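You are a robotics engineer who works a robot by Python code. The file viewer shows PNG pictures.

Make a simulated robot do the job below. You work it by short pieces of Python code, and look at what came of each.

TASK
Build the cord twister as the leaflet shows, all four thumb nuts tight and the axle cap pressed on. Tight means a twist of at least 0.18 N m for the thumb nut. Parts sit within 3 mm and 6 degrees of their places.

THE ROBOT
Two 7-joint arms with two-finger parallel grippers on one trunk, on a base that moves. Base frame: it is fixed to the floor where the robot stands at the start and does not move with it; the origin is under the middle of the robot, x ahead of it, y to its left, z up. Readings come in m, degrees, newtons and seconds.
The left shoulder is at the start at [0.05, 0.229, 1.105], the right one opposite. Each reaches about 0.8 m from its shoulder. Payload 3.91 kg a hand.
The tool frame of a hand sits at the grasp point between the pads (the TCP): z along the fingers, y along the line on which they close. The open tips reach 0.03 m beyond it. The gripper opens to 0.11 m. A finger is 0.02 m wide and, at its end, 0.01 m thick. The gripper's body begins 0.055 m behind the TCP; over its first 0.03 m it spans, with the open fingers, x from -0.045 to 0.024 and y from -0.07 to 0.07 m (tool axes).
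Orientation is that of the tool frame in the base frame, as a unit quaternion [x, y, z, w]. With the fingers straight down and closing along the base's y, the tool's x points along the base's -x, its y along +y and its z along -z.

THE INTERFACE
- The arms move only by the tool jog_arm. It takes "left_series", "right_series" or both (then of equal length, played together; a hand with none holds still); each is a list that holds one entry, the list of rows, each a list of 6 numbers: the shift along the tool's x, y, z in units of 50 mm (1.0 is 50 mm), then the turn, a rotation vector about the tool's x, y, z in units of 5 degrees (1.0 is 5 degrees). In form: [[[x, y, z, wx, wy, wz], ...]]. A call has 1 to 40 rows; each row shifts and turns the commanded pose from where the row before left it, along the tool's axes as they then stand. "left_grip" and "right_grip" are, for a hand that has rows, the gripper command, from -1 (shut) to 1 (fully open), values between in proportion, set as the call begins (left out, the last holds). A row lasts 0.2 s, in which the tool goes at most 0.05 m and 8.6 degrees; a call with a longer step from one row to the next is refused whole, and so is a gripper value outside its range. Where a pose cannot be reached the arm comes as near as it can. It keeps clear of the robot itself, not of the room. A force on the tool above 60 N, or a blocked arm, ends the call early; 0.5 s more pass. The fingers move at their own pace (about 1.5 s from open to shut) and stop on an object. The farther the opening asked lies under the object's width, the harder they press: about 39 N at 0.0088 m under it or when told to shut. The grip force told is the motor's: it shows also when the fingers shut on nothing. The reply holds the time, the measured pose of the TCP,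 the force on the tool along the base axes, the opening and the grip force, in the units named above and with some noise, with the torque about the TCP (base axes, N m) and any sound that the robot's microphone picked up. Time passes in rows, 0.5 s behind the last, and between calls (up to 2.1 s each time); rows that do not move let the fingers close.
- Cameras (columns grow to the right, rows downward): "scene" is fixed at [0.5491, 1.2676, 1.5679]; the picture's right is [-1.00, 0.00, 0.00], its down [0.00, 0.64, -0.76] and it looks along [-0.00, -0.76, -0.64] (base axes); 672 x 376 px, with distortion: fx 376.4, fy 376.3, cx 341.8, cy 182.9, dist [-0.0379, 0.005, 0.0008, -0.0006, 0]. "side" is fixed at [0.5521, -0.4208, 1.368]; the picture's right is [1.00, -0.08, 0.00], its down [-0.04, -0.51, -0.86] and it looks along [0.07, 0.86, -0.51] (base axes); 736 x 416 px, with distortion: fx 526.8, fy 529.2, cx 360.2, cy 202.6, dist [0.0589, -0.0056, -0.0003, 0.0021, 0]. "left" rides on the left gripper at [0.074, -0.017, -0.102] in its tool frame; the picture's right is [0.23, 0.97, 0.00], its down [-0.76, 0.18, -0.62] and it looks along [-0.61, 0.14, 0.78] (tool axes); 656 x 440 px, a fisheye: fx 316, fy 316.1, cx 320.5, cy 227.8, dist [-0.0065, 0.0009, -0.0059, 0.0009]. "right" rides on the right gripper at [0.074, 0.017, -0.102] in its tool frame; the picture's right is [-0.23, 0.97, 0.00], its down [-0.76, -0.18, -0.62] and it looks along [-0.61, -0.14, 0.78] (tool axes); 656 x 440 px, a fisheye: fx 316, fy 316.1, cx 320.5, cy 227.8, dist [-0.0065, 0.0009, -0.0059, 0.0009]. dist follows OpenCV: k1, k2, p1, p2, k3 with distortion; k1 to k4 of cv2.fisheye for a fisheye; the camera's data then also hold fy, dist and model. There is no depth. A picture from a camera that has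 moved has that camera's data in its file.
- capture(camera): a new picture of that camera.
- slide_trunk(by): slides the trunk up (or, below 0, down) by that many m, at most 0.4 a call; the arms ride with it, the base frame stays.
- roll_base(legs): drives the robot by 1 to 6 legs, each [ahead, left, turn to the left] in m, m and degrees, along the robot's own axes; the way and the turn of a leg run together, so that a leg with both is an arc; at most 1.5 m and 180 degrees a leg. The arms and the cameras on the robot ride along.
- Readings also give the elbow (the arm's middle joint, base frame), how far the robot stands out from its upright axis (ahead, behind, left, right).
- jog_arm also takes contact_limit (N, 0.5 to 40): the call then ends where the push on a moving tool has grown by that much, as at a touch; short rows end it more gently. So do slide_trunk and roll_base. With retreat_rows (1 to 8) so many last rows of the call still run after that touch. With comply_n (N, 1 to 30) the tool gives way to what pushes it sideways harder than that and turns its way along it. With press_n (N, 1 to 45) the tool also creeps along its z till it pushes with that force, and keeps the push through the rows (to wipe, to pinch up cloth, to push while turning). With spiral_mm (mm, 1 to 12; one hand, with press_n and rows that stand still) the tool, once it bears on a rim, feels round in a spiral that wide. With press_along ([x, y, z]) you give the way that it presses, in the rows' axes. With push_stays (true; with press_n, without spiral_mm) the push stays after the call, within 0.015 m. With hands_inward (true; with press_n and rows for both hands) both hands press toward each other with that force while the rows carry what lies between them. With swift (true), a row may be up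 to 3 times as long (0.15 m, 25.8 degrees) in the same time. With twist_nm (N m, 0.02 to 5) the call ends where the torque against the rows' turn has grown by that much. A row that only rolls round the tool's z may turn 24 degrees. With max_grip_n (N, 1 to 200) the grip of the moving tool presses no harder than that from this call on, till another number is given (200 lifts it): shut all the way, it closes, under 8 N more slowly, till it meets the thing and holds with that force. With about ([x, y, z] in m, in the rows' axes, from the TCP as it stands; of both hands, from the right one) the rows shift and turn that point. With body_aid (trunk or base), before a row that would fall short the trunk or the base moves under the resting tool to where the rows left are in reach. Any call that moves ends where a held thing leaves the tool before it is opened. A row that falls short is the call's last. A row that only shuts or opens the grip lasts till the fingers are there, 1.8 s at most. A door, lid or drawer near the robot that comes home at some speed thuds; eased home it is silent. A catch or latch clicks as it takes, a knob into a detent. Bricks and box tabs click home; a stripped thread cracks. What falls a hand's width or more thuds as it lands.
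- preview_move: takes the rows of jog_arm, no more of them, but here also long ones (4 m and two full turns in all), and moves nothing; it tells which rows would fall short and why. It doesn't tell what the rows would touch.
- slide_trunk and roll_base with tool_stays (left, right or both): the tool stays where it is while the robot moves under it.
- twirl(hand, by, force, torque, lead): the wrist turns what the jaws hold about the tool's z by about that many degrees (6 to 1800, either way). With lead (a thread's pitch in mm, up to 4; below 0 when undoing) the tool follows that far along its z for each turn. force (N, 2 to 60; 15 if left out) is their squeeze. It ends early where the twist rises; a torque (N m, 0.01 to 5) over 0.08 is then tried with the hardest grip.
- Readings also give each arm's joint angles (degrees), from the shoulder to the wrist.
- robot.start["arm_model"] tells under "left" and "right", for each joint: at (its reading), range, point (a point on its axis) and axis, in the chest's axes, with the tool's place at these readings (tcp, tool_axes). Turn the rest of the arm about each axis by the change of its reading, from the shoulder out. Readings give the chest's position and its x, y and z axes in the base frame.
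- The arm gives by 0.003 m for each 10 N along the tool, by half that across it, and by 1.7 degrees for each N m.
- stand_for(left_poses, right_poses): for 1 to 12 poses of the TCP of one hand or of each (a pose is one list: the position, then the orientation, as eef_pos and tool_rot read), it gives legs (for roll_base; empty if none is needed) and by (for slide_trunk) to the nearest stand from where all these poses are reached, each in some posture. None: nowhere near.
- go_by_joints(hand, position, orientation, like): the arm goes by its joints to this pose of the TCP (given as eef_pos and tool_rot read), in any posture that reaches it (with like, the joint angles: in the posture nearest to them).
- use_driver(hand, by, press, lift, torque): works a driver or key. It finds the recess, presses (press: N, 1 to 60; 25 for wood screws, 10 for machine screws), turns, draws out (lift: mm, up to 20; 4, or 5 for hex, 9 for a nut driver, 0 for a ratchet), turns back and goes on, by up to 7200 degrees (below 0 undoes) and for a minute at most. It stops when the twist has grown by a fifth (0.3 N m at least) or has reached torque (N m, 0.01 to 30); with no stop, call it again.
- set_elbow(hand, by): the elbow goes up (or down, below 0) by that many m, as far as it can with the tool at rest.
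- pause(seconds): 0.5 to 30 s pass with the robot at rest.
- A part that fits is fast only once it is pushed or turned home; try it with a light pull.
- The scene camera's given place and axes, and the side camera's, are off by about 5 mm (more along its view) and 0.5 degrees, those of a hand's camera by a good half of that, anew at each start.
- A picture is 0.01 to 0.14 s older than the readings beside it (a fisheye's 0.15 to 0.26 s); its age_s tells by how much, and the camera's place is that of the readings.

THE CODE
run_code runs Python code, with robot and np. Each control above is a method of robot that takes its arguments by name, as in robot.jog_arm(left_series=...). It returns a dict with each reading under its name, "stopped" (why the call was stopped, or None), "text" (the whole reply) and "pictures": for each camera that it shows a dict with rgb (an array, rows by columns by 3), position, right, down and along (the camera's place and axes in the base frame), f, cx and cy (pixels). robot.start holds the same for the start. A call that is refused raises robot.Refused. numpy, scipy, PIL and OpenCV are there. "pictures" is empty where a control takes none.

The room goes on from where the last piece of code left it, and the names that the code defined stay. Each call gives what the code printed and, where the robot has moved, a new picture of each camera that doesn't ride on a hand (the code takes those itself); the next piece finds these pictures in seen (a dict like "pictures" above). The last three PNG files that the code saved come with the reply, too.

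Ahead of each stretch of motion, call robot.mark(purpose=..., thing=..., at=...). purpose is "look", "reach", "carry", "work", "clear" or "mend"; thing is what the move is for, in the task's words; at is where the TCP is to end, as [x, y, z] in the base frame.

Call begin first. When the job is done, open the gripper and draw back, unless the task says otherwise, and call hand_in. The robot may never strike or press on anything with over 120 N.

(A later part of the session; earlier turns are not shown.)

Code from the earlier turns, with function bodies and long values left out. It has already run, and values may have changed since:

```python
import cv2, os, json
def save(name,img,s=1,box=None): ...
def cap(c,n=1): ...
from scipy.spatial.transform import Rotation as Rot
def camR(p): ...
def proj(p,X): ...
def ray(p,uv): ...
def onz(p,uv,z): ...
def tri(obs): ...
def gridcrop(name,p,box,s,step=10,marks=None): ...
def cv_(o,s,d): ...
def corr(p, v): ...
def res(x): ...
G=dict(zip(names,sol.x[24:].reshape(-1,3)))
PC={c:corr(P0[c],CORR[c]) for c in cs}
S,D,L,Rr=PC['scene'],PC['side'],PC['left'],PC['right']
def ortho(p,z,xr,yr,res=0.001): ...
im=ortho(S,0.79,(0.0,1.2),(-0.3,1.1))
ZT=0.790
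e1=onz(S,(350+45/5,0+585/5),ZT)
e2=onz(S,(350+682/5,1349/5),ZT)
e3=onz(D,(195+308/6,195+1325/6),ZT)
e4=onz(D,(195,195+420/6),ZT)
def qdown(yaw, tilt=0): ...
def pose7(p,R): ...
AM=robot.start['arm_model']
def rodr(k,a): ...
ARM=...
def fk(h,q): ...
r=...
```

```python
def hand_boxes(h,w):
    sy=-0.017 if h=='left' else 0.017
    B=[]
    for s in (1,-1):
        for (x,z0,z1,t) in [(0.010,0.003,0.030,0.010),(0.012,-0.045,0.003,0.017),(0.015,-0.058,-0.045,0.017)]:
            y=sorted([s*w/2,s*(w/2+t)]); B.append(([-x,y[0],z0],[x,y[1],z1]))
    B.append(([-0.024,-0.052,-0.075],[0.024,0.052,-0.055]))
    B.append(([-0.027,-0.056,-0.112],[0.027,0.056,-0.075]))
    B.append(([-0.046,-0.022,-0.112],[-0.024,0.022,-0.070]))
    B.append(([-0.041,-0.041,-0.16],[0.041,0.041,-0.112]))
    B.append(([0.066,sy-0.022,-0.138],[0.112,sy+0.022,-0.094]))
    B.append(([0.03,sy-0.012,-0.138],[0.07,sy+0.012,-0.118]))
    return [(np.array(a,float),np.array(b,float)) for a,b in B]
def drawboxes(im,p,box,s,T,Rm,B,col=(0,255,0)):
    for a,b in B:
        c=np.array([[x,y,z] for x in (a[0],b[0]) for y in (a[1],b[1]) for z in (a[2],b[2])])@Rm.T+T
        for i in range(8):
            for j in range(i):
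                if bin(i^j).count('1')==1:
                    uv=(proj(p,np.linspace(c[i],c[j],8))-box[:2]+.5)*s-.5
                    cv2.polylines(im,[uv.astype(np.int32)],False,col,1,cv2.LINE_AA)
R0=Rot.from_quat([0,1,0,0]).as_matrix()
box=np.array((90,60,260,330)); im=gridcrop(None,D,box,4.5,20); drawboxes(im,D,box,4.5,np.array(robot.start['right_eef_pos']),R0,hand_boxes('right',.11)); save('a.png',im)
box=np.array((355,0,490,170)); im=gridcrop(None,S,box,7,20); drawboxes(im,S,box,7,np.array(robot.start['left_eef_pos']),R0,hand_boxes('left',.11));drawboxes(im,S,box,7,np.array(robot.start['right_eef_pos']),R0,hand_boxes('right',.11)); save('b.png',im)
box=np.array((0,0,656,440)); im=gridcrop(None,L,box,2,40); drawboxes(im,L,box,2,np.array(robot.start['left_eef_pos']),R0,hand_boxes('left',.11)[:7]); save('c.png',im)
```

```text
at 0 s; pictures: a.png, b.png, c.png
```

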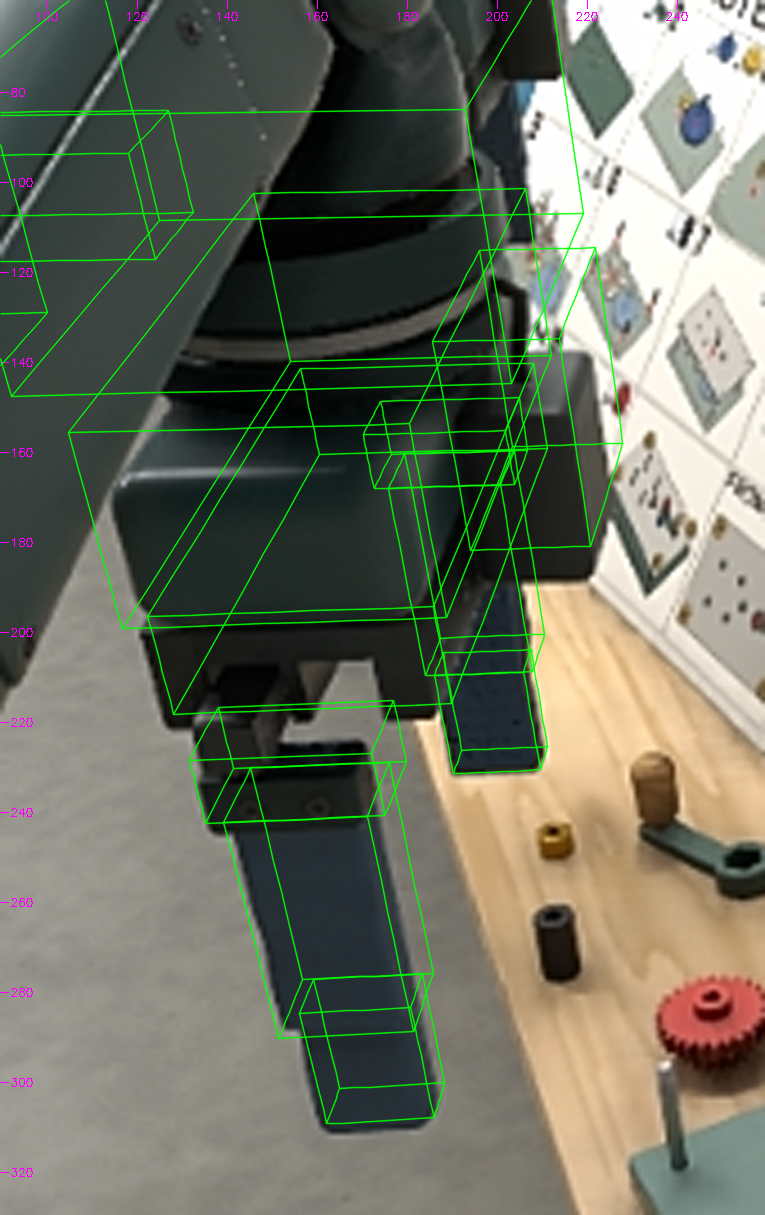

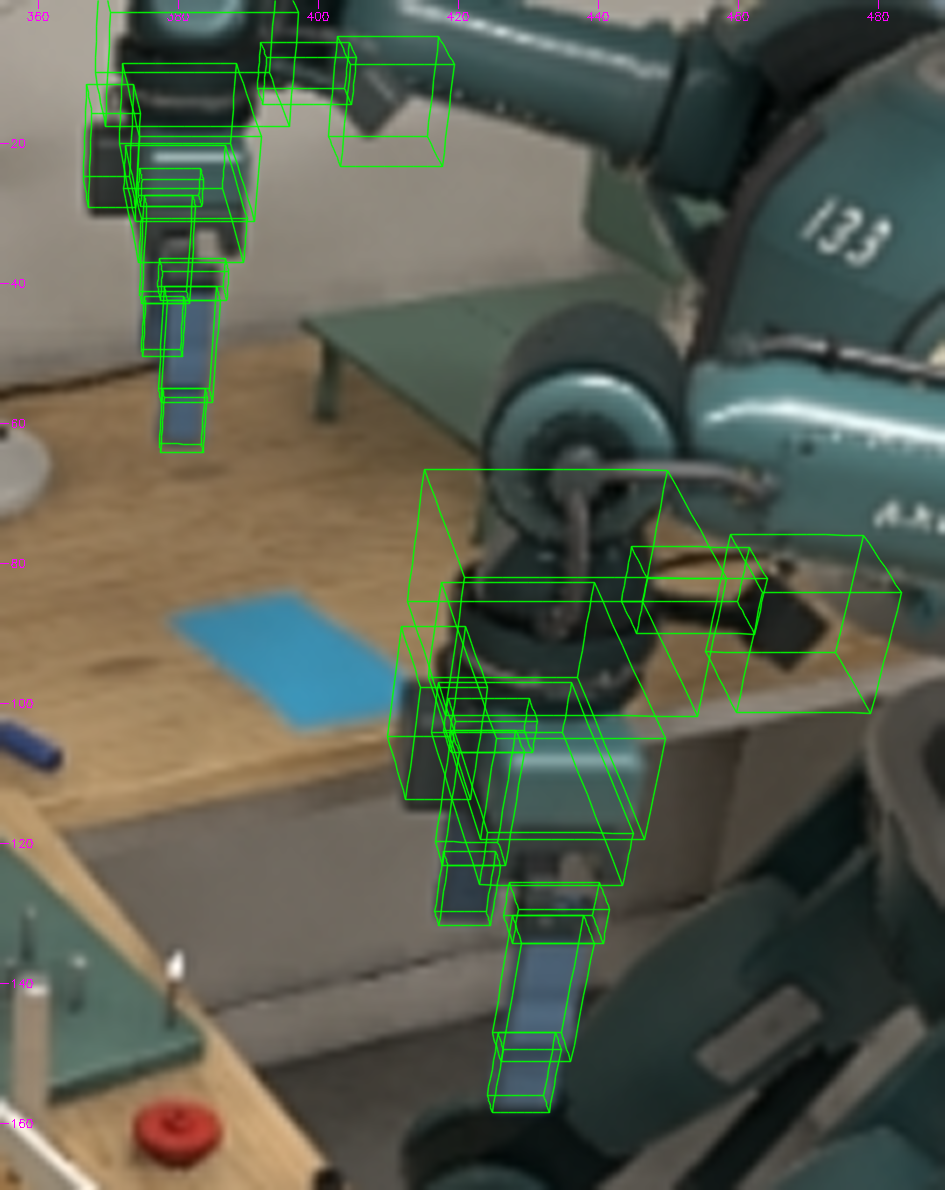

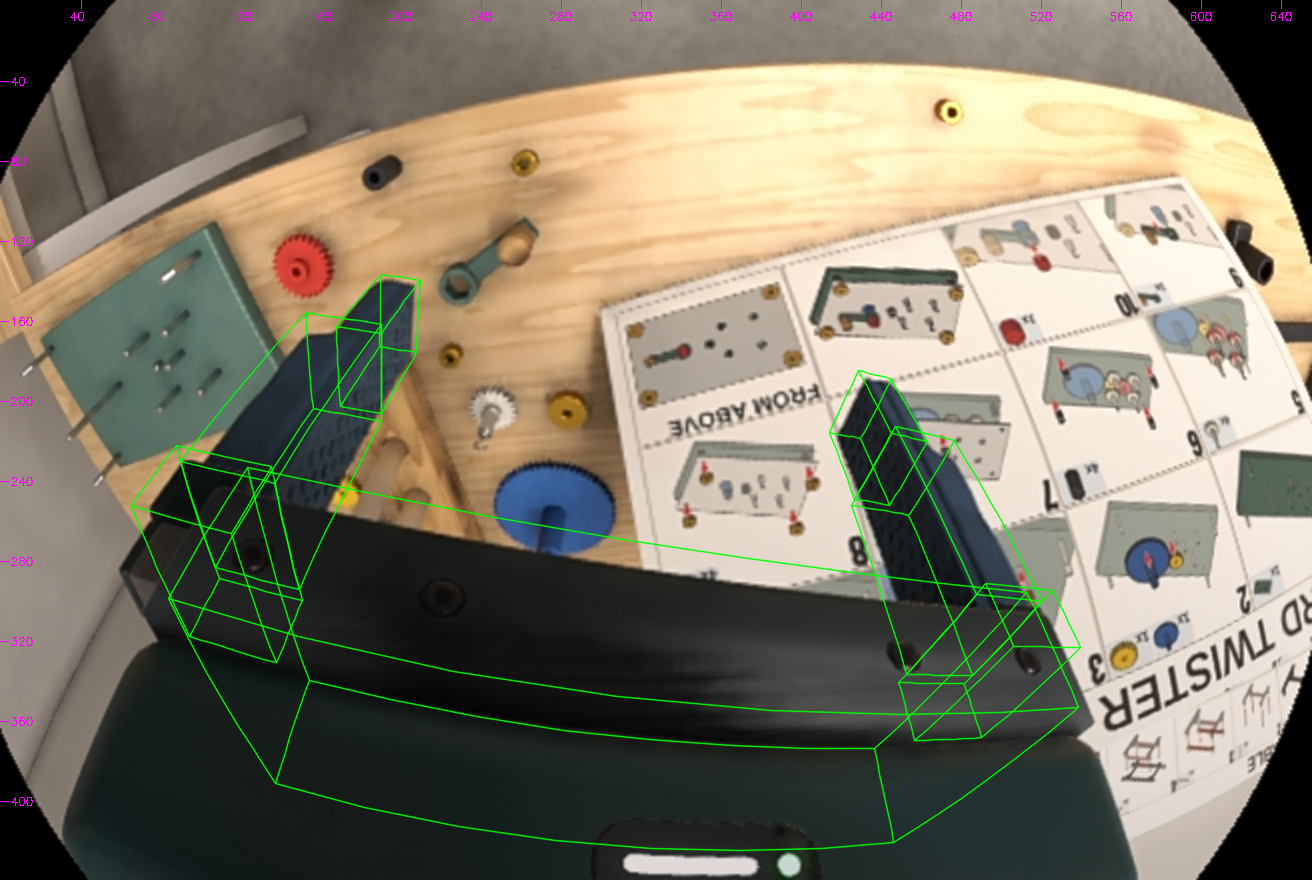

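```python
TH=np.radians(21.4); UV=np.array([[np.cos(TH),np.sin(TH),0],[-np.sin(TH),np.cos(TH),0],[0,0,1]])
gridcrop('a.png',Rr,(190,40,400,320),4,20)
for uv in [(270,247),(300,230),(332,215),(245,222),(220,198)]: print(uv,UV@onz(Rr,uv,0))
print('table back',UV@onz(D,(687,325),ZT),UV@onz(D,(560,225),ZT),UV@onz(S,(190+175/7.5,160+1349/7.5),ZT),UV@onz(S,(190,146),ZT))
print('table right end',UV@onz(D,(687,325),ZT),UV@onz(D,(480,414),ZT),UV@onz(Rr,(271,137),ZT))
print('slats2',[onz(S,(190+a/7.5,160+b/7.5),0.854) for a,b in [(1156,930),(1196,1020),(466,1228),(446,1130)]])
print('tray',[onz(S,(190+a/7.5,160+b/7.5),0.815) for a,b in [(288,205),(555,125),(672,315),(388,425)]])
print('frame',tri([(D,(300+443/5-.5,120+792/5-.5)),(S,(260+413/8-.5,105+363/8-.5))]),tri([(D,(300+1250/5-.5,120+547/5-.5)),(S,(190+143/7.5-.5,160+98/7.5-.5))]),tri([(D,(440,343)),(S,(260+315/8-.5,105+183/8-.5))]),onz(D,(614,283),0.83))
print('block',[onz(D,(195+a/6,195+b/6),0.82) for a,b in [(492,358),(540,440),(1251,238),(1180,178)]], onz(D,(195+548/6,195+517/6),ZT))
print('leaflet2',tri([(S,(180+167/4-.5,100+1010/4-.5)),(D,(379.5,22.5))]), onz(D,(330,123),ZT))
print('red under',UV@onz(D,(510,413),0),UV@onz(D,(510,413),0.3))
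gridcrop('b.png',D,(420,250,736,416),4,20)
```

```text
(270, 247) [ 1.0722 -0.9121  0.    ]
(300, 230) [ 1.0704 -0.7194  0.    ]
(332, 215) [ 1.0835 -0.5432  0.    ]
(245, 222) [ 0.8785 -0.9085  0.    ]
(220, 198) [ 0.7055 -0.9116  0.    ]
table back [ 1.071  -0.2589  0.79  ] [1.1016 0.0314 0.79  ] [1.0846 0.5177 0.79  ] [ 1.072  -0.2501  0.79  ]
table right end [ 1.071  -0.2589  0.79  ] [ 0.691  -0.2569  0.79  ] [ 0.422  -0.2481  0.79  ]
slats2 [array([0.5419, 0.7816, 0.854 ]), array([0.5307, 0.8118, 0.854 ]), array([0.7281, 0.8756, 0.854 ]), array([0.7387, 0.8464, 0.854 ])]
tray [array([0.8879, 0.4127, 0.815 ]), array([0.788 , 0.3628, 0.815 ]), array([0.7253, 0.4775, 0.815 ]), array([0.8229, 0.5361, 0.815 ])]
frame (array([0.6473, 0.2414, 0.8298]), [[0.2, -0.0], [0.1, 0.0]]) (array([0.9582, 0.3607, 0.8303]), [[0.2, -0.1], [0.1, 0.1]]) (array([0.701 , 0.0986, 0.8281]), [[-0.2, 0.0], [-0.1, -0.0]]) [0.9986 0.2051 0.83  ]
block [array([0.4637, 0.3307, 0.82  ]), array([0.4793, 0.2912, 0.82  ]), array([0.6924, 0.3756, 0.82  ]), array([0.6749, 0.4104, 0.82  ])] [0.4794 0.2945 0.79  ]
leaflet2 (array([0.7125, 1.0281, 1.055 ]), [[-0.6, -0.1], [-0.3, 0.1]]) [0.5735 0.9945 0.79  ]
red under [1.2307 0.1668 0.    ] [1.0392 0.0003 0.3   ]
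at 0 s; pictures: a.png, b.png
```

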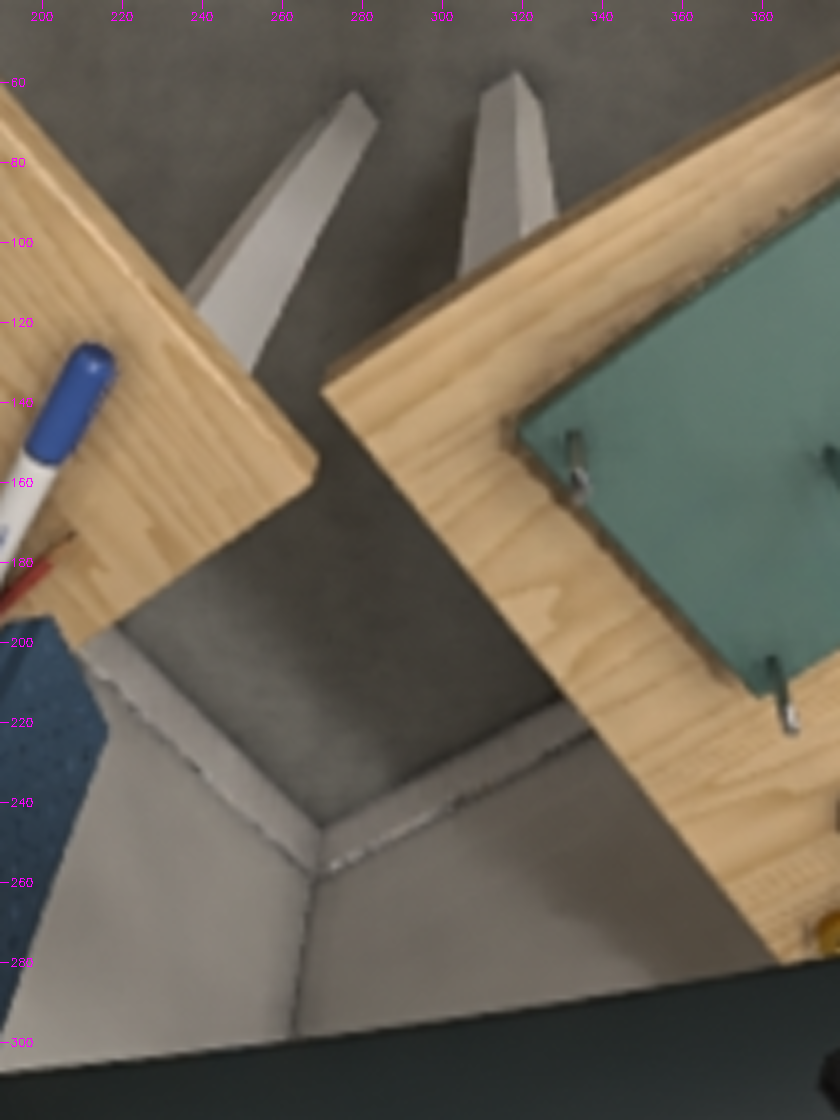

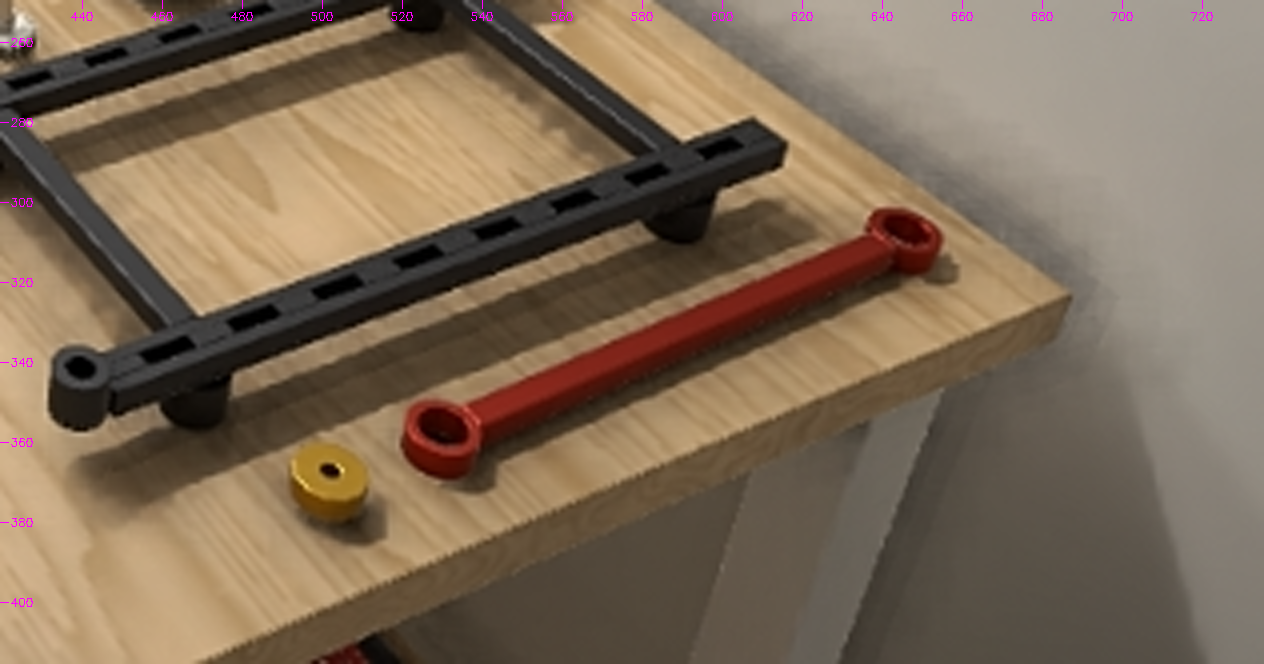

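```python
import time
from scipy.spatial import cKDTree
G['cap']=np.array([0.6789,0.456,0.8036]); G['cknob']=np.array([0.3831,0.4056,0.829])
def quad(a,b,c,d,st=0.004):
    a,b,c,d=[np.array(v,float) for v in (a,b,c,d)]
    n=int(max(np.linalg.norm(b-a),np.linalg.norm(c-d))/st)+2; m=int(max(np.linalg.norm(d-a),np.linalg.norm(c-b))/st)+2
    s,t=np.meshgrid(np.linspace(0,1,n),np.linspace(0,1,m)); s=s.reshape(-1,1); t=t.reshape(-1,1)
    return (a*(1-s)+b*s)*(1-t)+(d*(1-s)+c*s)*t
def prism(cs,z0,z1,top=True,st=0.004):
    cs=[np.array(c[:2]) for c in cs]; o=[]
    for i in range(4):
        a,b=cs[i],cs[(i+1)%4]; o.append(quad([*a,z0],[*b,z0],[*b,z1],[*a,z1],st))
    if top: o.append(quad(*[[*c,z1] for c in cs],st))
    return np.vstack(o)
def cyl(c,r,z0,z1,st=0.003):
    o=[]; an=np.linspace(0,2*np.pi,max(8,int(2*np.pi*r/st)),endpoint=False)
    for z in np.linspace(z0,z1,int((z1-z0)/st)+2): o.append(np.c_[c[0]+r*np.cos(an),c[1]+r*np.sin(an),np.full(len(an),z)])
    for rr in np.arange(0,r,st): o.append(np.c_[c[0]+rr*np.cos(an),c[1]+rr*np.sin(an),np.full(len(an),z1)])
    return np.vstack(o)
def bar(a,b,w,z0,z1):
    a=np.array(a[:2]);b=np.array(b[:2]); d=(b-a)/np.linalg.norm(b-a); n=np.array([-d[1],d[0]])*w/2
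    return prism([a-d*w/2+n,b+d*w/2+n,b+d*w/2-n,a-d*w/2-n],z0,z1)
OB={}
br,tr,tl,bl=np.array([0.4231,0.4617,0.79]),np.array([0.5497,0.5378,1.0566]),np.array([0.3274,0.8955,1.0572]),np.array([0.1998,0.8164,0.79])
lf=[quad(br,tr,tl,bl,0.005)]
for f in (0.2,0.8):
    b_=br+(bl-br)*f; t_=tr+(tl-tr)*f; foot=np.r_[t_[:2],0.79]; lf.append(quad(b_,foot,b_+(t_-b_)*.8,b_+(t_-b_)*.8,0.006))
OB['leaflet']=np.vstack(lf)
OB['leaflet2']=quad([0.5735,0.9945,.79],[0.7125,1.0281,1.055],[0.62,1.42,1.055],[0.48,1.39,.79],0.01)
for i in range(1,6): OB['rod%d'%i]=cyl(G['rod%d'%i],0.009 if i<5 else 0.0065,0.82,G['rod%d'%i][2]+0.001)
OB['block']=prism([[0.4637,0.3327],[0.4793,0.2932],[0.6924,0.3756],[0.6769,0.4144]],ZT,0.821)
OB['slats1']=prism([[0.9287,0.5162],[0.8993,0.5037],[0.8237,0.6985],[0.8542,0.7107]],ZT,0.854)
OB['slats2']=prism([[0.5419,0.7816],[0.5307,0.8118],[0.7281,0.8756],[0.7387,0.8464]],ZT,0.855)
OB['tray']=prism([[0.8879,0.4127],[0.788,0.3628],[0.7253,0.4775],[0.8229,0.5361]],ZT,0.816,False)
OB['frame']=np.vstack([bar([0.6473,0.2414],[0.9582,0.3607],0.02,ZT,0.831),bar([0.701,0.0986],[0.9986,0.2051],0.02,ZT,0.831),bar([0.695,0.26],[0.745,0.115],0.015,ZT,0.83),bar([0.915,0.345],[0.965,0.195],0.015,ZT,0.83)])
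OB['redbar']=bar(onz(D,(530,356),0.8),onz(D,(645.5,307),0.8),0.024,ZT,0.802)
def partcloud(n,c=None,z0=None):
    c=G[n] if c is None else c; z0=ZT if z0 is None else z0
    if n.startswith('co'): return cyl(c,0.0078,z0,z0+.010)
    if n.startswith('sp'): return cyl(c,0.007,z0,z0+.026)
    if n.startswith('nut'): return cyl(c,0.014,z0,z0+.014)
    if n.startswith('g'): return np.vstack([cyl(c,0.015,z0,z0+.008),cyl(c,0.0055,z0,z0+.05)])
    if n=='yel': return cyl(c,0.015,z0,z0+.008)
    if n=='red': return np.vstack([cyl(c,0.0225,z0,z0+.018),cyl(c,0.007,z0,z0+.024)])
    if n=='blue': return np.vstack([cyl(c,0.048,z0,z0+.008),cyl(c,0.008,z0,z0+.064)])
    if n=='cap': return cyl(c,0.009,z0,z0+.014)
    if n=='crank': return np.vstack([cyl(c,0.012,z0,z0+.012),bar(c,G['cknob'],0.014,z0,z0+.006),cyl(G['cknob'],0.009,z0,z0+.04)])
PARTS=['yel','blue','co1','co2','co3','co4','red','g1','g2','g3','g4','sp1','sp2','sp3','sp4','nut1','nut2','nut3','nut4','crank','cap']
for n in PARTS: OB[n]=partcloud(n)
pc4=G['pc2']+G['pc3']-G['pc1']; pcc=(G['pc2']+G['pc3'])/2
OB['knob']=np.vstack([prism([pcc+(c-pcc)*1.13 for c in (G['pc1'],G['pc2'],pc4,G['pc3'])],0.80,0.807),cyl(G['knob'],0.007,0.807,0.823)])
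ZP=0.8083; bcc=(G['Ab']+G['Cb'])/2
OB['base']=prism([bcc+(G[k+'b']-bcc)*1.13 for k in 'ABCD'],ZT,ZP)
for k in ['A','B','C','D','H1','H2','H3','H4','M','X','I']: OB['pin'+k]=cyl(G[k+'t'],0.003,ZP,G[k+'t'][2])
UWALL=1.085
def hand_boxes(h,w):
    sy=-0.017 if h=='left' else 0.017
    B=[]
    for s in (1,-1):
        for (x,z0,z1,t) in [(0.010,0.003,0.030,0.010),(0.011,-0.045,0.003,0.017),(0.014,-0.058,-0.045,0.019)]:
            y=sorted([s*w/2,s*(w/2+t)]); B.append(([-x,y[0],z0],[x,y[1],z1]))
    B+=[([-0.024,-0.052,-0.075],[0.024,0.052,-0.054]),([-0.025,-0.054,-0.106],[0.025,0.054,-0.075]),([-0.046,-0.022,-0.106],[-0.024,0.022,-0.064]),([-0.037,-0.037,-0.16],[0.037,0.037,-0.106]),([0.066,sy-0.02,-0.135],[0.105,sy+0.02,-0.094]),([0.03,sy-0.012,-0.138],[0.07,sy+0.012,-0.115])]
    return [(np.array(a,float),np.array(b,float)) for a,b in B]
def hand_clear(h,T,Rm,w,skip=(),detail=False):
    B=hand_boxes(h,w); lo=np.array([b[0] for b in B]); hi=np.array([b[1] for b in B]); out={}
    for n,Pn in OB.items():
        if n in skip: continue
        if np.linalg.norm(np.maximum(np.maximum(Pn.min(0)-T,T-Pn.max(0)),0))>0.22: continue
        q=(Pn-T)@Rm; q=q[(np.abs(q[:,0]-.03)<.11)&(np.abs(q[:,1])<.11)&(q[:,2]<.07)&(q[:,2]>-.24)]
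        if len(q)==0: continue
        d=np.maximum(lo[None]-q[:,None],q[:,None]-hi[None]); dd=np.linalg.norm(np.maximum(d,0),axis=2)+np.minimum(d.max(2),0)
        out[n]=min(dd.min(),np.linalg.norm(q-[0,0,-.19],axis=1).min()-0.052)
    cor=np.array([[x,y,z] for a,b in B for x in (a[0],b[0]) for y in (a[1],b[1]) for z in (a[2],b[2])])@Rm.T+T
    out['wall']=min(UWALL-(cor@UV[0]).max(),UWALL-(T-Rm[:,2]*.19)@UV[0]-0.052)
    if detail: return sorted([(round(float(v),4),k) for k,v in out.items()])[:4]
    return min(out.values())
BIG=cKDTree(np.vstack([OB[k] for k in OB if k.startswith(('leaf','rod','slats','frame','pin'))]))
def Rx(a): c,s=np.cos(a),np.sin(a); return np.array([[1,0,0],[0,c,-s],[0,s,c]])
def Ry(a): c,s=np.cos(a),np.sin(a); return np.array([[c,0,s],[0,1,0],[-s,0,c]])
def Rz(a): c,s=np.cos(a),np.sin(a); return np.array([[c,-s,0],[s,c,0],[0,0,1]])
_q4=np.radians(np.linspace(8,144,400)); _w=np.array([np.array([.02,0,-.31])+Ry(-a)@[-.02,0,-.3] for a in _q4]); _d=np.linalg.norm(_w,axis=1)
RG=ARM['left']['rg']
def ik(h,T,Rm,st,phis=np.arange(-180,180,6)):
    # st=(x,y,heading deg,chest z); phi 0: elbow straight up, + : outwards
    s=1 if h=='left' else -1; Rb=Rz(np.radians(st[2])); o=np.array([st[0],st[1],st[3]]); sh=np.array([.05,s*.229,0])
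    Rt=Rb.T@Rm; w=Rb.T@(T-o)-Rt[:,2]*.19-sh; d=np.linalg.norm(w)
    if d>_d[0] or d<_d[-1]: return None
    q4=np.interp(-d,-_d,_q4); w0=np.array([.02,0,-.31])+Ry(-q4)@[-.02,0,-.3]; a0=w0/np.linalg.norm(w0)
    e0=np.array([.02,0,-.31]); b0=np.cross([0,1,0],a0); 
    F0=np.c_[a0,b0,np.cross(a0,b0)]
    a=w/d; up=np.array([0,0,1.])-a*a[2]; up/=np.linalg.norm(up); out=s*np.cross(up,a)
    ph=np.radians(np.atleast_1d(phis)); b=np.cos(ph)[:,None]*up+np.sin(ph)[:,None]*out
    F=np.stack([np.broadcast_to(a,b.shape),b,np.cross(a,b)],2); Rs=F@F0.T
    e=Rot.from_matrix(Rs).as_euler('YXZ',degrees=True); q123=np.c_[-e[:,0],s*e[:,1],s*e[:,2]]
    Rw=np.transpose(Rs@Ry(-q4),(0,2,1))@Rt@np.diag([-1,1,-1.])
    e=Rot.from_matrix(Rw).as_euler('ZYZ',degrees=True); q567=np.c_[s*e[:,0],-e[:,1],s*e[:,2]]
    wr=lambda x:(x+180)%360-180
    qs=[]
    for A in (q123,np.c_[wr(q123[:,0]+180),180-q123[:,1],wr(q123[:,2]+180)]):
        for Bq in (q567,np.c_[wr(q567[:,0]+180),-q567[:,1],wr(q567[:,2]+180)]):
            qs.append(np.c_[A,np.full(len(A),np.degrees(q4)),Bq])
    qs=np.array(qs); mg=np.minimum(qs-RG[:,0],RG[:,1]-qs)
    return dict(q=qs,mg=mg.min(2),sh=o+Rb@sh,el=o+(sh+Rs@e0)@Rb.T,wr=o+Rb@(sh+w),phi=np.degrees(ph),d=d,elb=sh+Rs@e0,wrb=sh+w)
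def arm_clear(sh,el,wr):
    el=np.atleast_2d(el); t=np.linspace(0,1,11)[None,:,None]
    pts=np.concatenate([sh+(el[:,None]-sh)*t,el[:,None]+(wr-el[:,None])*t],1)
    rad=np.r_[np.linspace(.075,.06,10),.072,.072,np.linspace(.058,.05,10)]
    d=BIG.query(pts.reshape(-1,3))[0].reshape(len(el),-1)
    d=np.minimum(d,UWALL-pts@UV[0]); d=np.minimum(d,np.where(pts@UV[0]>0.36,pts[...,2]-0.82,1))
    return (d-rad).min(1)
for h in ('left','right'):
    r=ik(h,np.array(robot.start[h+'_eef_pos']),R0,(0,0,0,1.105),np.arange(-180,180,1)); i=np.argmin(np.linalg.norm(r['el']-robot.start[h+'_elbow'],axis=1)); print(h,r['phi'][i],r['el'][i],r['q'][:,i].round(1))
for n in PARTS+['knob']: print(n,(UV@G[n]).round(3))
```

```text
left 82.0 [0.0397 0.5247 1.1996] [[-161.8   72.   171.4  109.3  109.6  -93.9   15.8]
 [-161.8   72.   171.4  109.3  -70.4   93.9 -164.2]
 [  18.2  108.    -8.6  109.3  109.6  -93.9   15.8]
 [  18.2  108.    -8.6  109.3  -70.4   93.9 -164.2]]
right 96.00000000000001 [ 0.3503 -0.2716  1.1722] [[ 101.5   11.4  -73.4   88.3  101.4 -108.9   80.4]
 [ 101.5   11.4  -73.4   88.3  -78.6  108.9  -99.6]
 [ -78.5  168.6  106.6   88.3  101.4 -108.9   80.4]
 [ -78.5  168.6  106.6   88.3  -78.6  108.9  -99.6]]
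yel [0.673 0.043 0.798]
blue [0.716 0.209 0.854]
co1 [0.463 0.248 0.8  ]
co2 [0.574 0.172 0.8  ]
co3 [0.454 0.486 0.8  ]
co4 [1.03  0.389 0.8  ]
red [0.489 0.098 0.814]
g1 [0.618 0.189 0.825]
g2 [0.723 0.057 0.824]
g3 [0.791 0.053 0.825]
g4 [1.034 0.085 0.824]
sp1 [0.447 0.169 0.816]
sp2 [0.823 0.118 0.816]
sp3 [0.778 0.403 0.816]
sp4 [0.783 0.489 0.816]
nut1 [0.624 0.239 0.804]
nut2 [0.778 0.302 0.804]
nut3 [1.039 0.035 0.804]
nut4 [ 0.756 -0.217  0.804]
crank [0.527 0.193 0.802]
cap [0.798 0.177 0.804]
knob [0.907 0.35  0.823]
at 0 s; pictures: none, as the robot has not moved
```

```python
def RD(yaw,tilt=0): return qdown(yaw,tilt).as_matrix()
# width of the gripped section, height of the finger tips over the table
GR={'yel':(.030,.001),'blue':(.016,.022),'co':(.0155,.001),'red':(.045,.006),'g':(.011,.012),'sp':(.014,.008),'nut':(.028,.002),'crank':(.024,.001),'cap':(.018,.003),'knob':(.014,.018)}
def kind(n): return n.rstrip('1234')
def gpose(c,ztip,yaw,tilt=0,cx=None):
    Rm=RD(yaw,tilt); cx=np.sign(tilt)*min(abs(tilt)/30,1)*0.005 if cx is None else cx
    low=min((Rm@[x,0,.03])[2] for x in (-.01,.01))
    T=np.r_[c[:2],0]-Rm@[cx,0,.03]; T[2]=ztip-low
    return T,Rm
YAWS=np.arange(-180,180,15); HC={}
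t0=time.time()
for n in PARTS+['knob']:
    w,zt=GR[kind(n)]
    for h in ('left','right'):
        for t in ([0,15,30] if n in ('co4','g4','nut3','sp3','sp4','co3') else [0]):
            HC[n,h,t]=np.array([hand_clear(h,*gpose(G[n],ZT+zt,21.4+y,t),w+0.012,skip=(n,)) for y in YAWS])
            if h=='left': print('%-6s%2d'%(n,t),' '.join('%3d'%min(v*1000,99) for v in HC[n,h,t]))
print(' '*8,' '.join('%3d'%(y//1 if y>-100 else y//10) for y in YAWS),time.time()-t0)
```

```text
yel    0   6   6   1  -9  -9  -9  -9  -9  -9   6  12   8   6   6   5   9  13   7   5   6   5   6  12   8
blue   0  23  19  19  29  26  29  12  -5  -5   4  18  21  23  18  12  11  11  11  -1 -16  -2  22  18  21
co1    0  22  18  11   4   1   3   2   3   9  16  21  25  22  18  11   4   1   3   2   3   9  16  21  25
co2    0 -11 -12 -10   0  -2  -6  -3  -4  -5   1  -5 -12 -11 -12 -10   0   1   2   5  -3  -9  -9  -7 -12
co3    0  23  28  32  42  42  41  42  43  41  42  44  48  53  55  50  45  42  41  42  43  41  41  29  23
co3   15  -9  -5  -1   9  29  40  42  43  41  41  43  46  51  53  48  44  41  41  42  43  37  14   0  -5
co3   30  -7  -5 -11 -13   2  28  37  43  42  41  43  46  51  53  48  44  42  41  43  42  15  -6 -17  -7
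co4    0 -50 -47 -37 -21  -4  -3   0  -3  -4   0   2   2   2   2   2   0  -4  -3   0  -8 -29 -45 -54 -56
co4   15 -86 -82 -69 -47 -24 -12   0   2   7  13   9   7   7   4   0   0   1   2   0 -17 -48 -71 -86 -91
co4   30 -114 -109 -93 -71 -49 -24  -2  -2   0  12  11   9   7   4  -1  -6  -6  -5  -2 -24 -61 -90 -110 -118
red    0  -5  -5  11  20  23  17  18  17  19  23  19  17  17  16  17  20  23  17  18  17  19  23  18   0
g1     0   4   2   0   6  -6  -3  12  10   7  13   4   0   4   2   0   0   0   1   1   1   1   1   4   0
g2     0   2   2  -1 -10 -10   1   1   1   1   1   6  -1   2   2  -1   5  11   6  10  10   6   9   7  -1
g3     0  10  14  15  11  13   8  -7 -15  -3   1   9  16  10  14  15  11  13  17  18  22  23  19  20  16
g4     0 -54 -51 -41 -25  -8  -7  -3  -7  -8  -5  -1  -1  -1  -1  -1  -5  -8  -7  -3 -12 -33 -49 -58 -60
g4    15 -90 -86 -73 -51 -28 -16  -3  -1   3  11  11  12  14  13  12  11   3  -1  -3 -21 -52 -75 -90 -95
g4    30 -118 -113 -97 -75 -54 -28  -3   4  10  10  13  13  14  13  13  15  14   4  -3 -28 -65 -94 -114 -122
sp1    0  33  32  33  32  32  36  40  46  45  45  41  36  33  32  33  32  32  36  40  46  42  20  21  24
sp2    0  12   8   9   6   0   2   4   0   4   6  -7 -11  -2  12  10   6   0   2   4   0   4   6   7  10
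sp3    0  38  39  34  30  27  26  27  27  26  27  29  11  -1   2  29  30  27  26  27  27  26  27  29  33
sp3   15  35  38  32  27  25  24  25  27  26  18   9   2 -12  -1   0   6  14  25  27  26  25  25  26  30
sp3   30  31  33  15   2   2   2   9  27  24   2 -14 -28 -35 -40 -31 -20  -4  15  27  24  22  21  23  26
sp4    0  11  10  15  22  28  27  29  21  16  12  10  11  11  10  15  22  28  27  29  21  16  12  10  11
sp4   15  10   5   3   9  15  19  16   9   5   4   9  11  11  13   8  13  27  25  28  23  19  15  12  11
sp4   30   3   1  -1  -3   0   5   1  -2  -3   3   3  -9 -17 -18 -13  -6  13  22  23  22  18  16  14   9
nut1   0  -6  -8  -8 -10 -11 -15  -3   6   0   0  -7  -7  -6  -8  -8  -1  -1  -2   0  -1  -3   0  -7  -7
nut2   0  30  30  30  30  30  30  30  30  18  22  17  11  16  24  30  30  30  30  30  30  30  30  30  30
nut3   0 -59 -56 -46 -30 -13 -12  -8 -12 -13 -10  -6  -6  -6  -6  -6 -10 -13 -12  -8 -17 -38 -54 -63 -65
nut3  15 -95 -91 -78 -56 -33 -21  -8  -6  -1   6   3   1   1   0   2   6  -1  -6  -8 -26 -57 -80 -95 -100
nut3  30 -123 -118 -102 -80 -59 -33  -8   0   5   0  -2   3   1  -2  -3   2   8   0  -8 -33 -70 -99 -119 -127
nut4   0   3   2   4   7   7   6   8   7   7   6   3   3   3   2   4   7   7   6   8   7   7   6   3   3
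crank  0  21  19  16  13  14  14  13  16  23  29  27  26  21  19  16  13  14  14   4 -10 -10   2   7  26
cap    0   8  10  11  13  13  11  11  10   2   7   7   3   8  -7  -7  -7  -1  13  11  10   2   7   7   3
knob   0  73  76  78  72  69  97  99  69  69  96  98  99  99  99  78  72  69  97  99  69  69  74  68  67
         -18 -17 -15 -14 -12 -11 -90 -75 -60 -45 -30 -15   0  15  30  45  60  75  90 105 120 135 150 165 15.427155494689941
at 0 s; pictures: none, as the robot has not moved
```

```python
for uv in [(454,50),(458,35),(470,80),(479,102),(480,125),(463,128),(413,168)]:
    d=ray(S,uv); print(uv,[(S['position']+d*(y-S['position'][1])/d[1]).round(3) for y in (-0.1,0.0,0.1)])
def stand(u,v,rh,z): p=UV.T@[u,v,0]; return (p[0],p[1],21.4+rh,z)
def body_pts(st):
    z=st[3]; hip=np.array([-.11,z-.37]); ank=np.array([-.08,.11]); Lt=.40
    dd=hip-ank; n=np.linalg.norm(dd); kn=(hip+ank)/2+np.sqrt(max(.42**2-n*n/4,0))*np.array([dd[1],-dd[0]])/n
    o=[]
    for s in (1,-1):
        for t in np.linspace(0,1,8):
            a=hip+(kn-hip)*t; o.append([a[0],s*.11,a[1],.08]); a=kn+(ank-kn)*t; o.append([a[0],s*.11,a[1],.07])
        o+=[[-.1,s*.09,z-.28,.085],[-.03,s*.06,z-.06,.135],[-.03,s*.06,z+.05,.14],[.1,s*.11,.05,.07],[-.2,s*.08,z,.1]]
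    o.append([-.1,0,z-.19,.085]); o=np.array(o); o[:,:3]=o[:,:3]@Rz(np.radians(st[2])).T+[st[0],st[1],0]; return o
def boxd(q,lo,hi): return np.linalg.norm(np.maximum(np.maximum(np.array(lo)-q,q-np.array(hi)),0),axis=-1)
def body_clear(st):
    o=body_pts(st); q=o[:,:3]@UV.T
    d=np.minimum.reduce([boxd(q,[.423,-.255,.755],[1.08,2,.83]),boxd(q,[.44,-.24,0],[.51,-.17,.79]),boxd(q,[-1,-.9,0],[.42,-.265,.79]),BIG.query(o[:,:3])[0]])
    return (d-o[:,3]).min()
def torso_d(p): return np.minimum(boxd(p,[-.15,-.09,-.12],[.03,.09,.1])-.08,boxd(p,[-.08,0,.25],[0,0,.4])-.11)
def arm_eval(h,T,Rm,st,phis=np.arange(0,150,8),q7=False):
    r=ik(h,T,Rm,st,phis)
    if r is None: return -1,None
    mg=np.minimum(r['q']-RG[:,0],RG[:,1]-r['q'])[...,:7 if q7 else 6].min(2)
    if mg.max()<0: return -0.5,None
    c=arm_clear(r['sh'],r['el'],r['wr'])
    tt=np.linspace(0,1,6)[:,None,None]; fo=r['elb']+(r['wrb']-r['elb'])*tt
    sc=np.minimum((torso_d(fo)-.06).min(0),torso_d(Rz(np.radians(st[2])).T@(T-Rm[:,2]*.1-[st[0],st[1],st[3]]))-.08)
    s=np.minimum(np.minimum(np.minimum(c,sc)[None],mg*0.003),(0.607-r['d'])*2)
    i,j=np.unravel_index(np.argmax(s),s.shape)
    return s[i,j],dict(q=r['q'][i,j].round(0),phi=round(r['phi'][j]),c=round(c[j],3),sc=round(sc[j],3),d=round(r['d'],3),el=r['el'][j])
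def opts(n,h):
    w,zt=GR[kind(n)]; o=[]
    for t in (0,15,30):
        if (n,h,t) not in HC: continue
        hc=HC[n,h,t]
        if t==0:
            if hc.max()>0.001: o.append((YAWS[np.argmax(hc)],0))
        else: o+=[(y,t) for y,c in zip(YAWS,hc) if c>0.004 and -60<=y<=90 and (y%30==0 or n=='nut3')]
    return [(y,t)+gpose(G[n],ZT+zt,21.4+y,t) for y,t in o]
OPT={(n,h):opts(n,h) for n in PARTS+['knob'] for h in ('left','right')}
for k in ['A','C','D','M','B']:
    for h in ('left','right'): OPT['pin'+k,h]=[(0,0)+gpose(G[k+'t'],0.84,21.4)]
def best(n,st,hands=('left','right')):
    b=(-2,None,None,None,None)
    for h in hands:
        for y,t,T,Rm in OPT[n,h]:
            s,i=arm_eval(h,T,Rm,st)
            if s>b[0]: b=(s,h,y,t,i)
    return b
print(body_clear((0,0,0,1.105)))
t0=time.time(); RES=[]
for z in (1.105,1.17,1.24):
  for rh in (-75,-60,-45,-30,-15,0,15,30):
    for v in np.arange(-0.05,0.41,0.05):
      for u in (0.2,0.24,0.28,0.32,0.36):
        st=stand(u,v,rh,z); bc=body_clear(st)
        if bc<0.02: continue
        sc=[]
        for n in ['knob','nut3','co4','g4','sp4','sp3','pinA','pinD','pinM']:
            sc.append(best(n,st)[0])
            if sc[-1]<0.0: break
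        if len(sc)>=4: RES.append((min(sc),len(sc),u,round(v,2),rh,z,round(bc,3),np.round(sc,3)))
RES.sort(key=lambda r:(-r[1],-r[0])); print(time.time()-t0,len(RES))
for r in RES[:40]: print(r)
```

```text
(454, 50) [array([ 0.13 , -0.1  ,  1.037]), array([0.161, 0.   , 1.076]), array([0.191, 0.1  , 1.114])]
(458, 35) [array([ 0.126, -0.1  ,  1.093]), array([0.157, 0.   , 1.127]), array([0.188, 0.1  , 1.161])]
(470, 80) [array([ 0.045, -0.1  ,  0.919]), array([0.082, 0.   , 0.966]), array([0.119, 0.1  , 1.013])]
(479, 102) [array([-0.012, -0.1  ,  0.823]), array([0.029, 0.   , 0.877]), array([0.07 , 0.1  , 0.931])]
(480, 125) [array([-0.042, -0.1  ,  0.715]), array([0.001, 0.   , 0.776]), array([0.044, 0.1  , 0.838])]
(463, 128) [array([ 0.028, -0.1  ,  0.699]), array([ 0.066, -0.   ,  0.763]), array([0.104, 0.1  , 0.826])]
(413, 168) [array([ 0.216, -0.1  ,  0.483]), array([0.24 , 0.   , 0.561]), array([0.264, 0.1  , 0.64 ])]
0.015121891619690922
26.494194746017456 94
(np.float64(0.030293036946027585), 9, 0.28, np.float64(0.2), -45, 1.17, np.float64(0.025), array([0.092, 0.03 , 0.061, 0.045, 0.045, 0.031, 0.061, 0.108, 0.103]))
(np.float64(0.028430664126749633), 9, 0.28, np.float64(0.15), -45, 1.17, np.float64(0.025), array([0.099, 0.036, 0.077, 0.05 , 0.041, 0.028, 0.041, 0.093, 0.089]))
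(np.float64(0.026807588807988808), 9, 0.24, np.float64(0.15), -60, 1.24, np.float64(0.031), array([0.103, 0.037, 0.05 , 0.079, 0.038, 0.027, 0.047, 0.126, 0.055]))
(np.float64(0.025717683925225096), 9, 0.24, np.float64(0.2), -60, 1.17, np.float64(0.038), array([0.097, 0.037, 0.091, 0.051, 0.039, 0.026, 0.058, 0.11 , 0.062]))
(np.float64(0.024855526666387847), 9, 0.24, np.float64(0.25), -60, 1.17, np.float64(0.038), array([0.1  , 0.025, 0.091, 0.042, 0.043, 0.028, 0.075, 0.103, 0.091]))
(np.float64(0.024542004331147782), 9, 0.28, np.float64(0.2), -60, 1.105, np.float64(0.023), array([0.075, 0.027, 0.068, 0.057, 0.038, 0.025, 0.051, 0.113, 0.067]))
(np.float64(0.02248579680945839), 9, 0.24, np.float64(0.1), -60, 1.24, np.float64(0.031), array([0.098, 0.049, 0.068, 0.086, 0.028, 0.022, 0.027, 0.115, 0.03 ]))
(np.float64(0.02232507864450764), 9, 0.24, np.float64(0.15), -60, 1.17, np.float64(0.038), array([0.097, 0.039, 0.083, 0.058, 0.033, 0.022, 0.039, 0.12 , 0.034]))
(np.float64(0.020170846442472704), 9, 0.2, np.float64(0.25), -75, 1.17, np.float64(0.056), array([0.089, 0.02 , 0.07 , 0.046, 0.031, 0.02 , 0.021, 0.125, 0.061]))
(np.float64(0.01995931239651294), 9, 0.28, np.float64(0.1), -30, 1.17, np.float64(0.051), array([0.038, 0.021, 0.029, 0.043, 0.033, 0.022, 0.02 , 0.044, 0.075]))
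(np.float64(0.01953259467927508), 9, 0.24, np.float64(0.25), -75, 1.105, np.float64(0.027), array([0.065, 0.048, 0.073, 0.077, 0.031, 0.02 , 0.03 , 0.106, 0.044]))
(np.float64(0.018566184828303904), 9, 0.24, np.float64(0.3), -75, 1.105, np.float64(0.027), array([0.073, 0.019, 0.072, 0.062, 0.036, 0.022, 0.042, 0.11 , 0.074]))
(np.float64(0.018559168658049435), 9, 0.24, np.float64(0.1), -45, 1.17, np.float64(0.061), array([0.079, 0.034, 0.023, 0.057, 0.028, 0.019, 0.034, 0.108, 0.058]))
(np.float64(0.018557391941584234), 9, 0.24, np.float64(0.15), -45, 1.17, np.float64(0.061), array([0.074, 0.019, 0.029, 0.039, 0.034, 0.022, 0.067, 0.118, 0.079]))
(np.float64(0.018423686077250298), 9, 0.24, np.float64(0.2), -60, 1.105, np.float64(0.057), array([0.079, 0.021, 0.074, 0.042, 0.03 , 0.018, 0.056, 0.11 , 0.052]))
(np.float64(0.017502452335239366), 9, 0.28, np.float64(0.25), -45, 1.17, np.float64(0.025), array([0.053, 0.018, 0.039, 0.038, 0.049, 0.033, 0.079, 0.123, 0.109]))
(np.float64(0.017059945024935047), 9, 0.28, np.float64(0.15), -45, 1.105, np.float64(0.049), array([0.08 , 0.017, 0.07 , 0.037, 0.033, 0.021, 0.025, 0.083, 0.091]))
(np.float64(0.016970498589657934), 9, 0.24, np.float64(0.2), -60, 1.24, np.float64(0.031), array([0.107, 0.017, 0.082, 0.07 , 0.043, 0.031, 0.061, 0.109, 0.083]))
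(np.float64(0.01567730712170727), 9, 0.24, np.float64(0.15), -60, 1.105, np.float64(0.057), array([0.076, 0.033, 0.071, 0.065, 0.025, 0.016, 0.031, 0.111, 0.032]))
(np.float64(0.015373196577651377), 9, 0.24, np.float64(0.1), -60, 1.17, np.float64(0.038), array([0.092, 0.042, 0.07 , 0.058, 0.026, 0.018, 0.015, 0.096, 0.016]))
(np.float64(0.015248621256308548), 9, 0.2, np.float64(0.15), -60, 1.17, np.float64(0.075), array([0.079, 0.015, 0.049, 0.048, 0.024, 0.016, 0.024, 0.121, 0.04 ]))
(np.float64(0.013778285035295398), 9, 0.24, np.float64(0.2), -75, 1.105, np.float64(0.027), array([0.068, 0.049, 0.072, 0.085, 0.026, 0.017, 0.016, 0.109, 0.014]))
(np.float64(0.01221240863883763), 9, 0.24, np.float64(0.1), -45, 1.105, np.float64(0.076), array([0.069, 0.03 , 0.051, 0.039, 0.02 , 0.012, 0.018, 0.098, 0.057]))
(np.float64(0.010114748636430582), 9, 0.28, np.float64(0.25), -60, 1.105, np.float64(0.023), array([0.074, 0.01 , 0.066, 0.039, 0.039, 0.027, 0.086, 0.112, 0.081]))
(np.float64(0.009069262605295988), 9, 0.24, np.float64(0.25), -60, 1.105, np.float64(0.057), array([0.083, 0.009, 0.072, 0.019, 0.035, 0.021, 0.074, 0.104, 0.078]))
(np.float64(0.008900908943287746), 9, 0.2, np.float64(0.15), -60, 1.105, np.float64(0.093), array([0.066, 0.011, 0.042, 0.036, 0.016, 0.009, 0.02 , 0.108, 0.028]))
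(np.float64(0.008770325712613644), 9, 0.24, np.float64(0.05), -45, 1.17, np.float64(0.056), array([0.075, 0.047, 0.012, 0.062, 0.021, 0.015, 0.009, 0.102, 0.036]))
(np.float64(0.008576753386212707), 9, 0.28, np.float64(0.1), -45, 1.17, np.float64(0.025), array([0.096, 0.04 , 0.079, 0.054, 0.037, 0.025, 0.009, 0.082, 0.07 ]))
(np.float64(0.00776049934685058), 9, 0.28, np.float64(0.15), -60, 1.105, np.float64(0.023), array([0.073, 0.049, 0.07 , 0.071, 0.033, 0.021, 0.008, 0.112, 0.049]))
(np.float64(0.006065352462021001), 9, 0.28, np.float64(0.2), -45, 1.105, np.float64(0.049), array([0.072, 0.006, 0.063, 0.014, 0.035, 0.023, 0.051, 0.099, 0.094]))
(np.float64(0.005855010366863811), 9, 0.2, np.float64(0.2), -60, 1.105, np.float64(0.093), array([0.071, 0.006, 0.052, 0.028, 0.021, 0.012, 0.04 , 0.112, 0.058]))
(np.float64(0.0051792783925883835), 9, 0.2, np.float64(0.1), -60, 1.17, np.float64(0.075), array([0.071, 0.027, 0.032, 0.053, 0.017, 0.012, 0.005, 0.098, 0.014]))
(np.float64(0.004699048632253122), 9, 0.2, np.float64(0.25), -75, 1.105, np.float64(0.067), array([0.076, 0.005, 0.058, 0.067, 0.023, 0.013, 0.01 , 0.103, 0.05 ]))
(np.float64(0.004594652151717299), 9, 0.24, np.float64(0.15), -45, 1.105, np.float64(0.082), array([0.071, 0.005, 0.058, 0.03 , 0.025, 0.015, 0.053, 0.109, 0.078]))
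(np.float64(0.003652888334547381), 9, 0.24, np.float64(0.05), -60, 1.24, np.float64(0.031), array([0.09 , 0.049, 0.034, 0.092, 0.012, 0.018, 0.004, 0.083, 0.009]))
(np.float64(0.002881471453780371), 9, 0.24, np.float64(0.3), -60, 1.17, np.float64(0.038), array([0.106, 0.003, 0.084, 0.036, 0.046, 0.03 , 0.09 , 0.101, 0.093]))
(np.float64(0.0024041426767994383), 9, 0.28, np.float64(0.4), 30, 1.17, np.float64(0.051), array([0.076, 0.041, 0.053, 0.072, 0.03 , 0.029, 0.002, 0.05 , 0.04 ]))
(np.float64(0.0021325118023096667), 9, 0.28, np.float64(0.35), 30, 1.24, np.float64(0.04), array([0.082, 0.002, 0.038, 0.071, 0.028, 0.031, 0.006, 0.045, 0.037]))
(np.float64(0.0012115357561532925), 9, 0.24, np.float64(0.05), -45, 1.24, np.float64(0.052), array([0.055, 0.001, 0.037, 0.067, 0.025, 0.019, 0.02 , 0.112, 0.04 ]))
(np.float64(0.0008275319863607429), 9, 0.2, np.float64(0.2), -75, 1.17, np.float64(0.056), array([0.083, 0.039, 0.058, 0.07 , 0.025, 0.017, 0.001, 0.123, 0.032]))
at 0 s; pictures: none, as the robot has not moved
```

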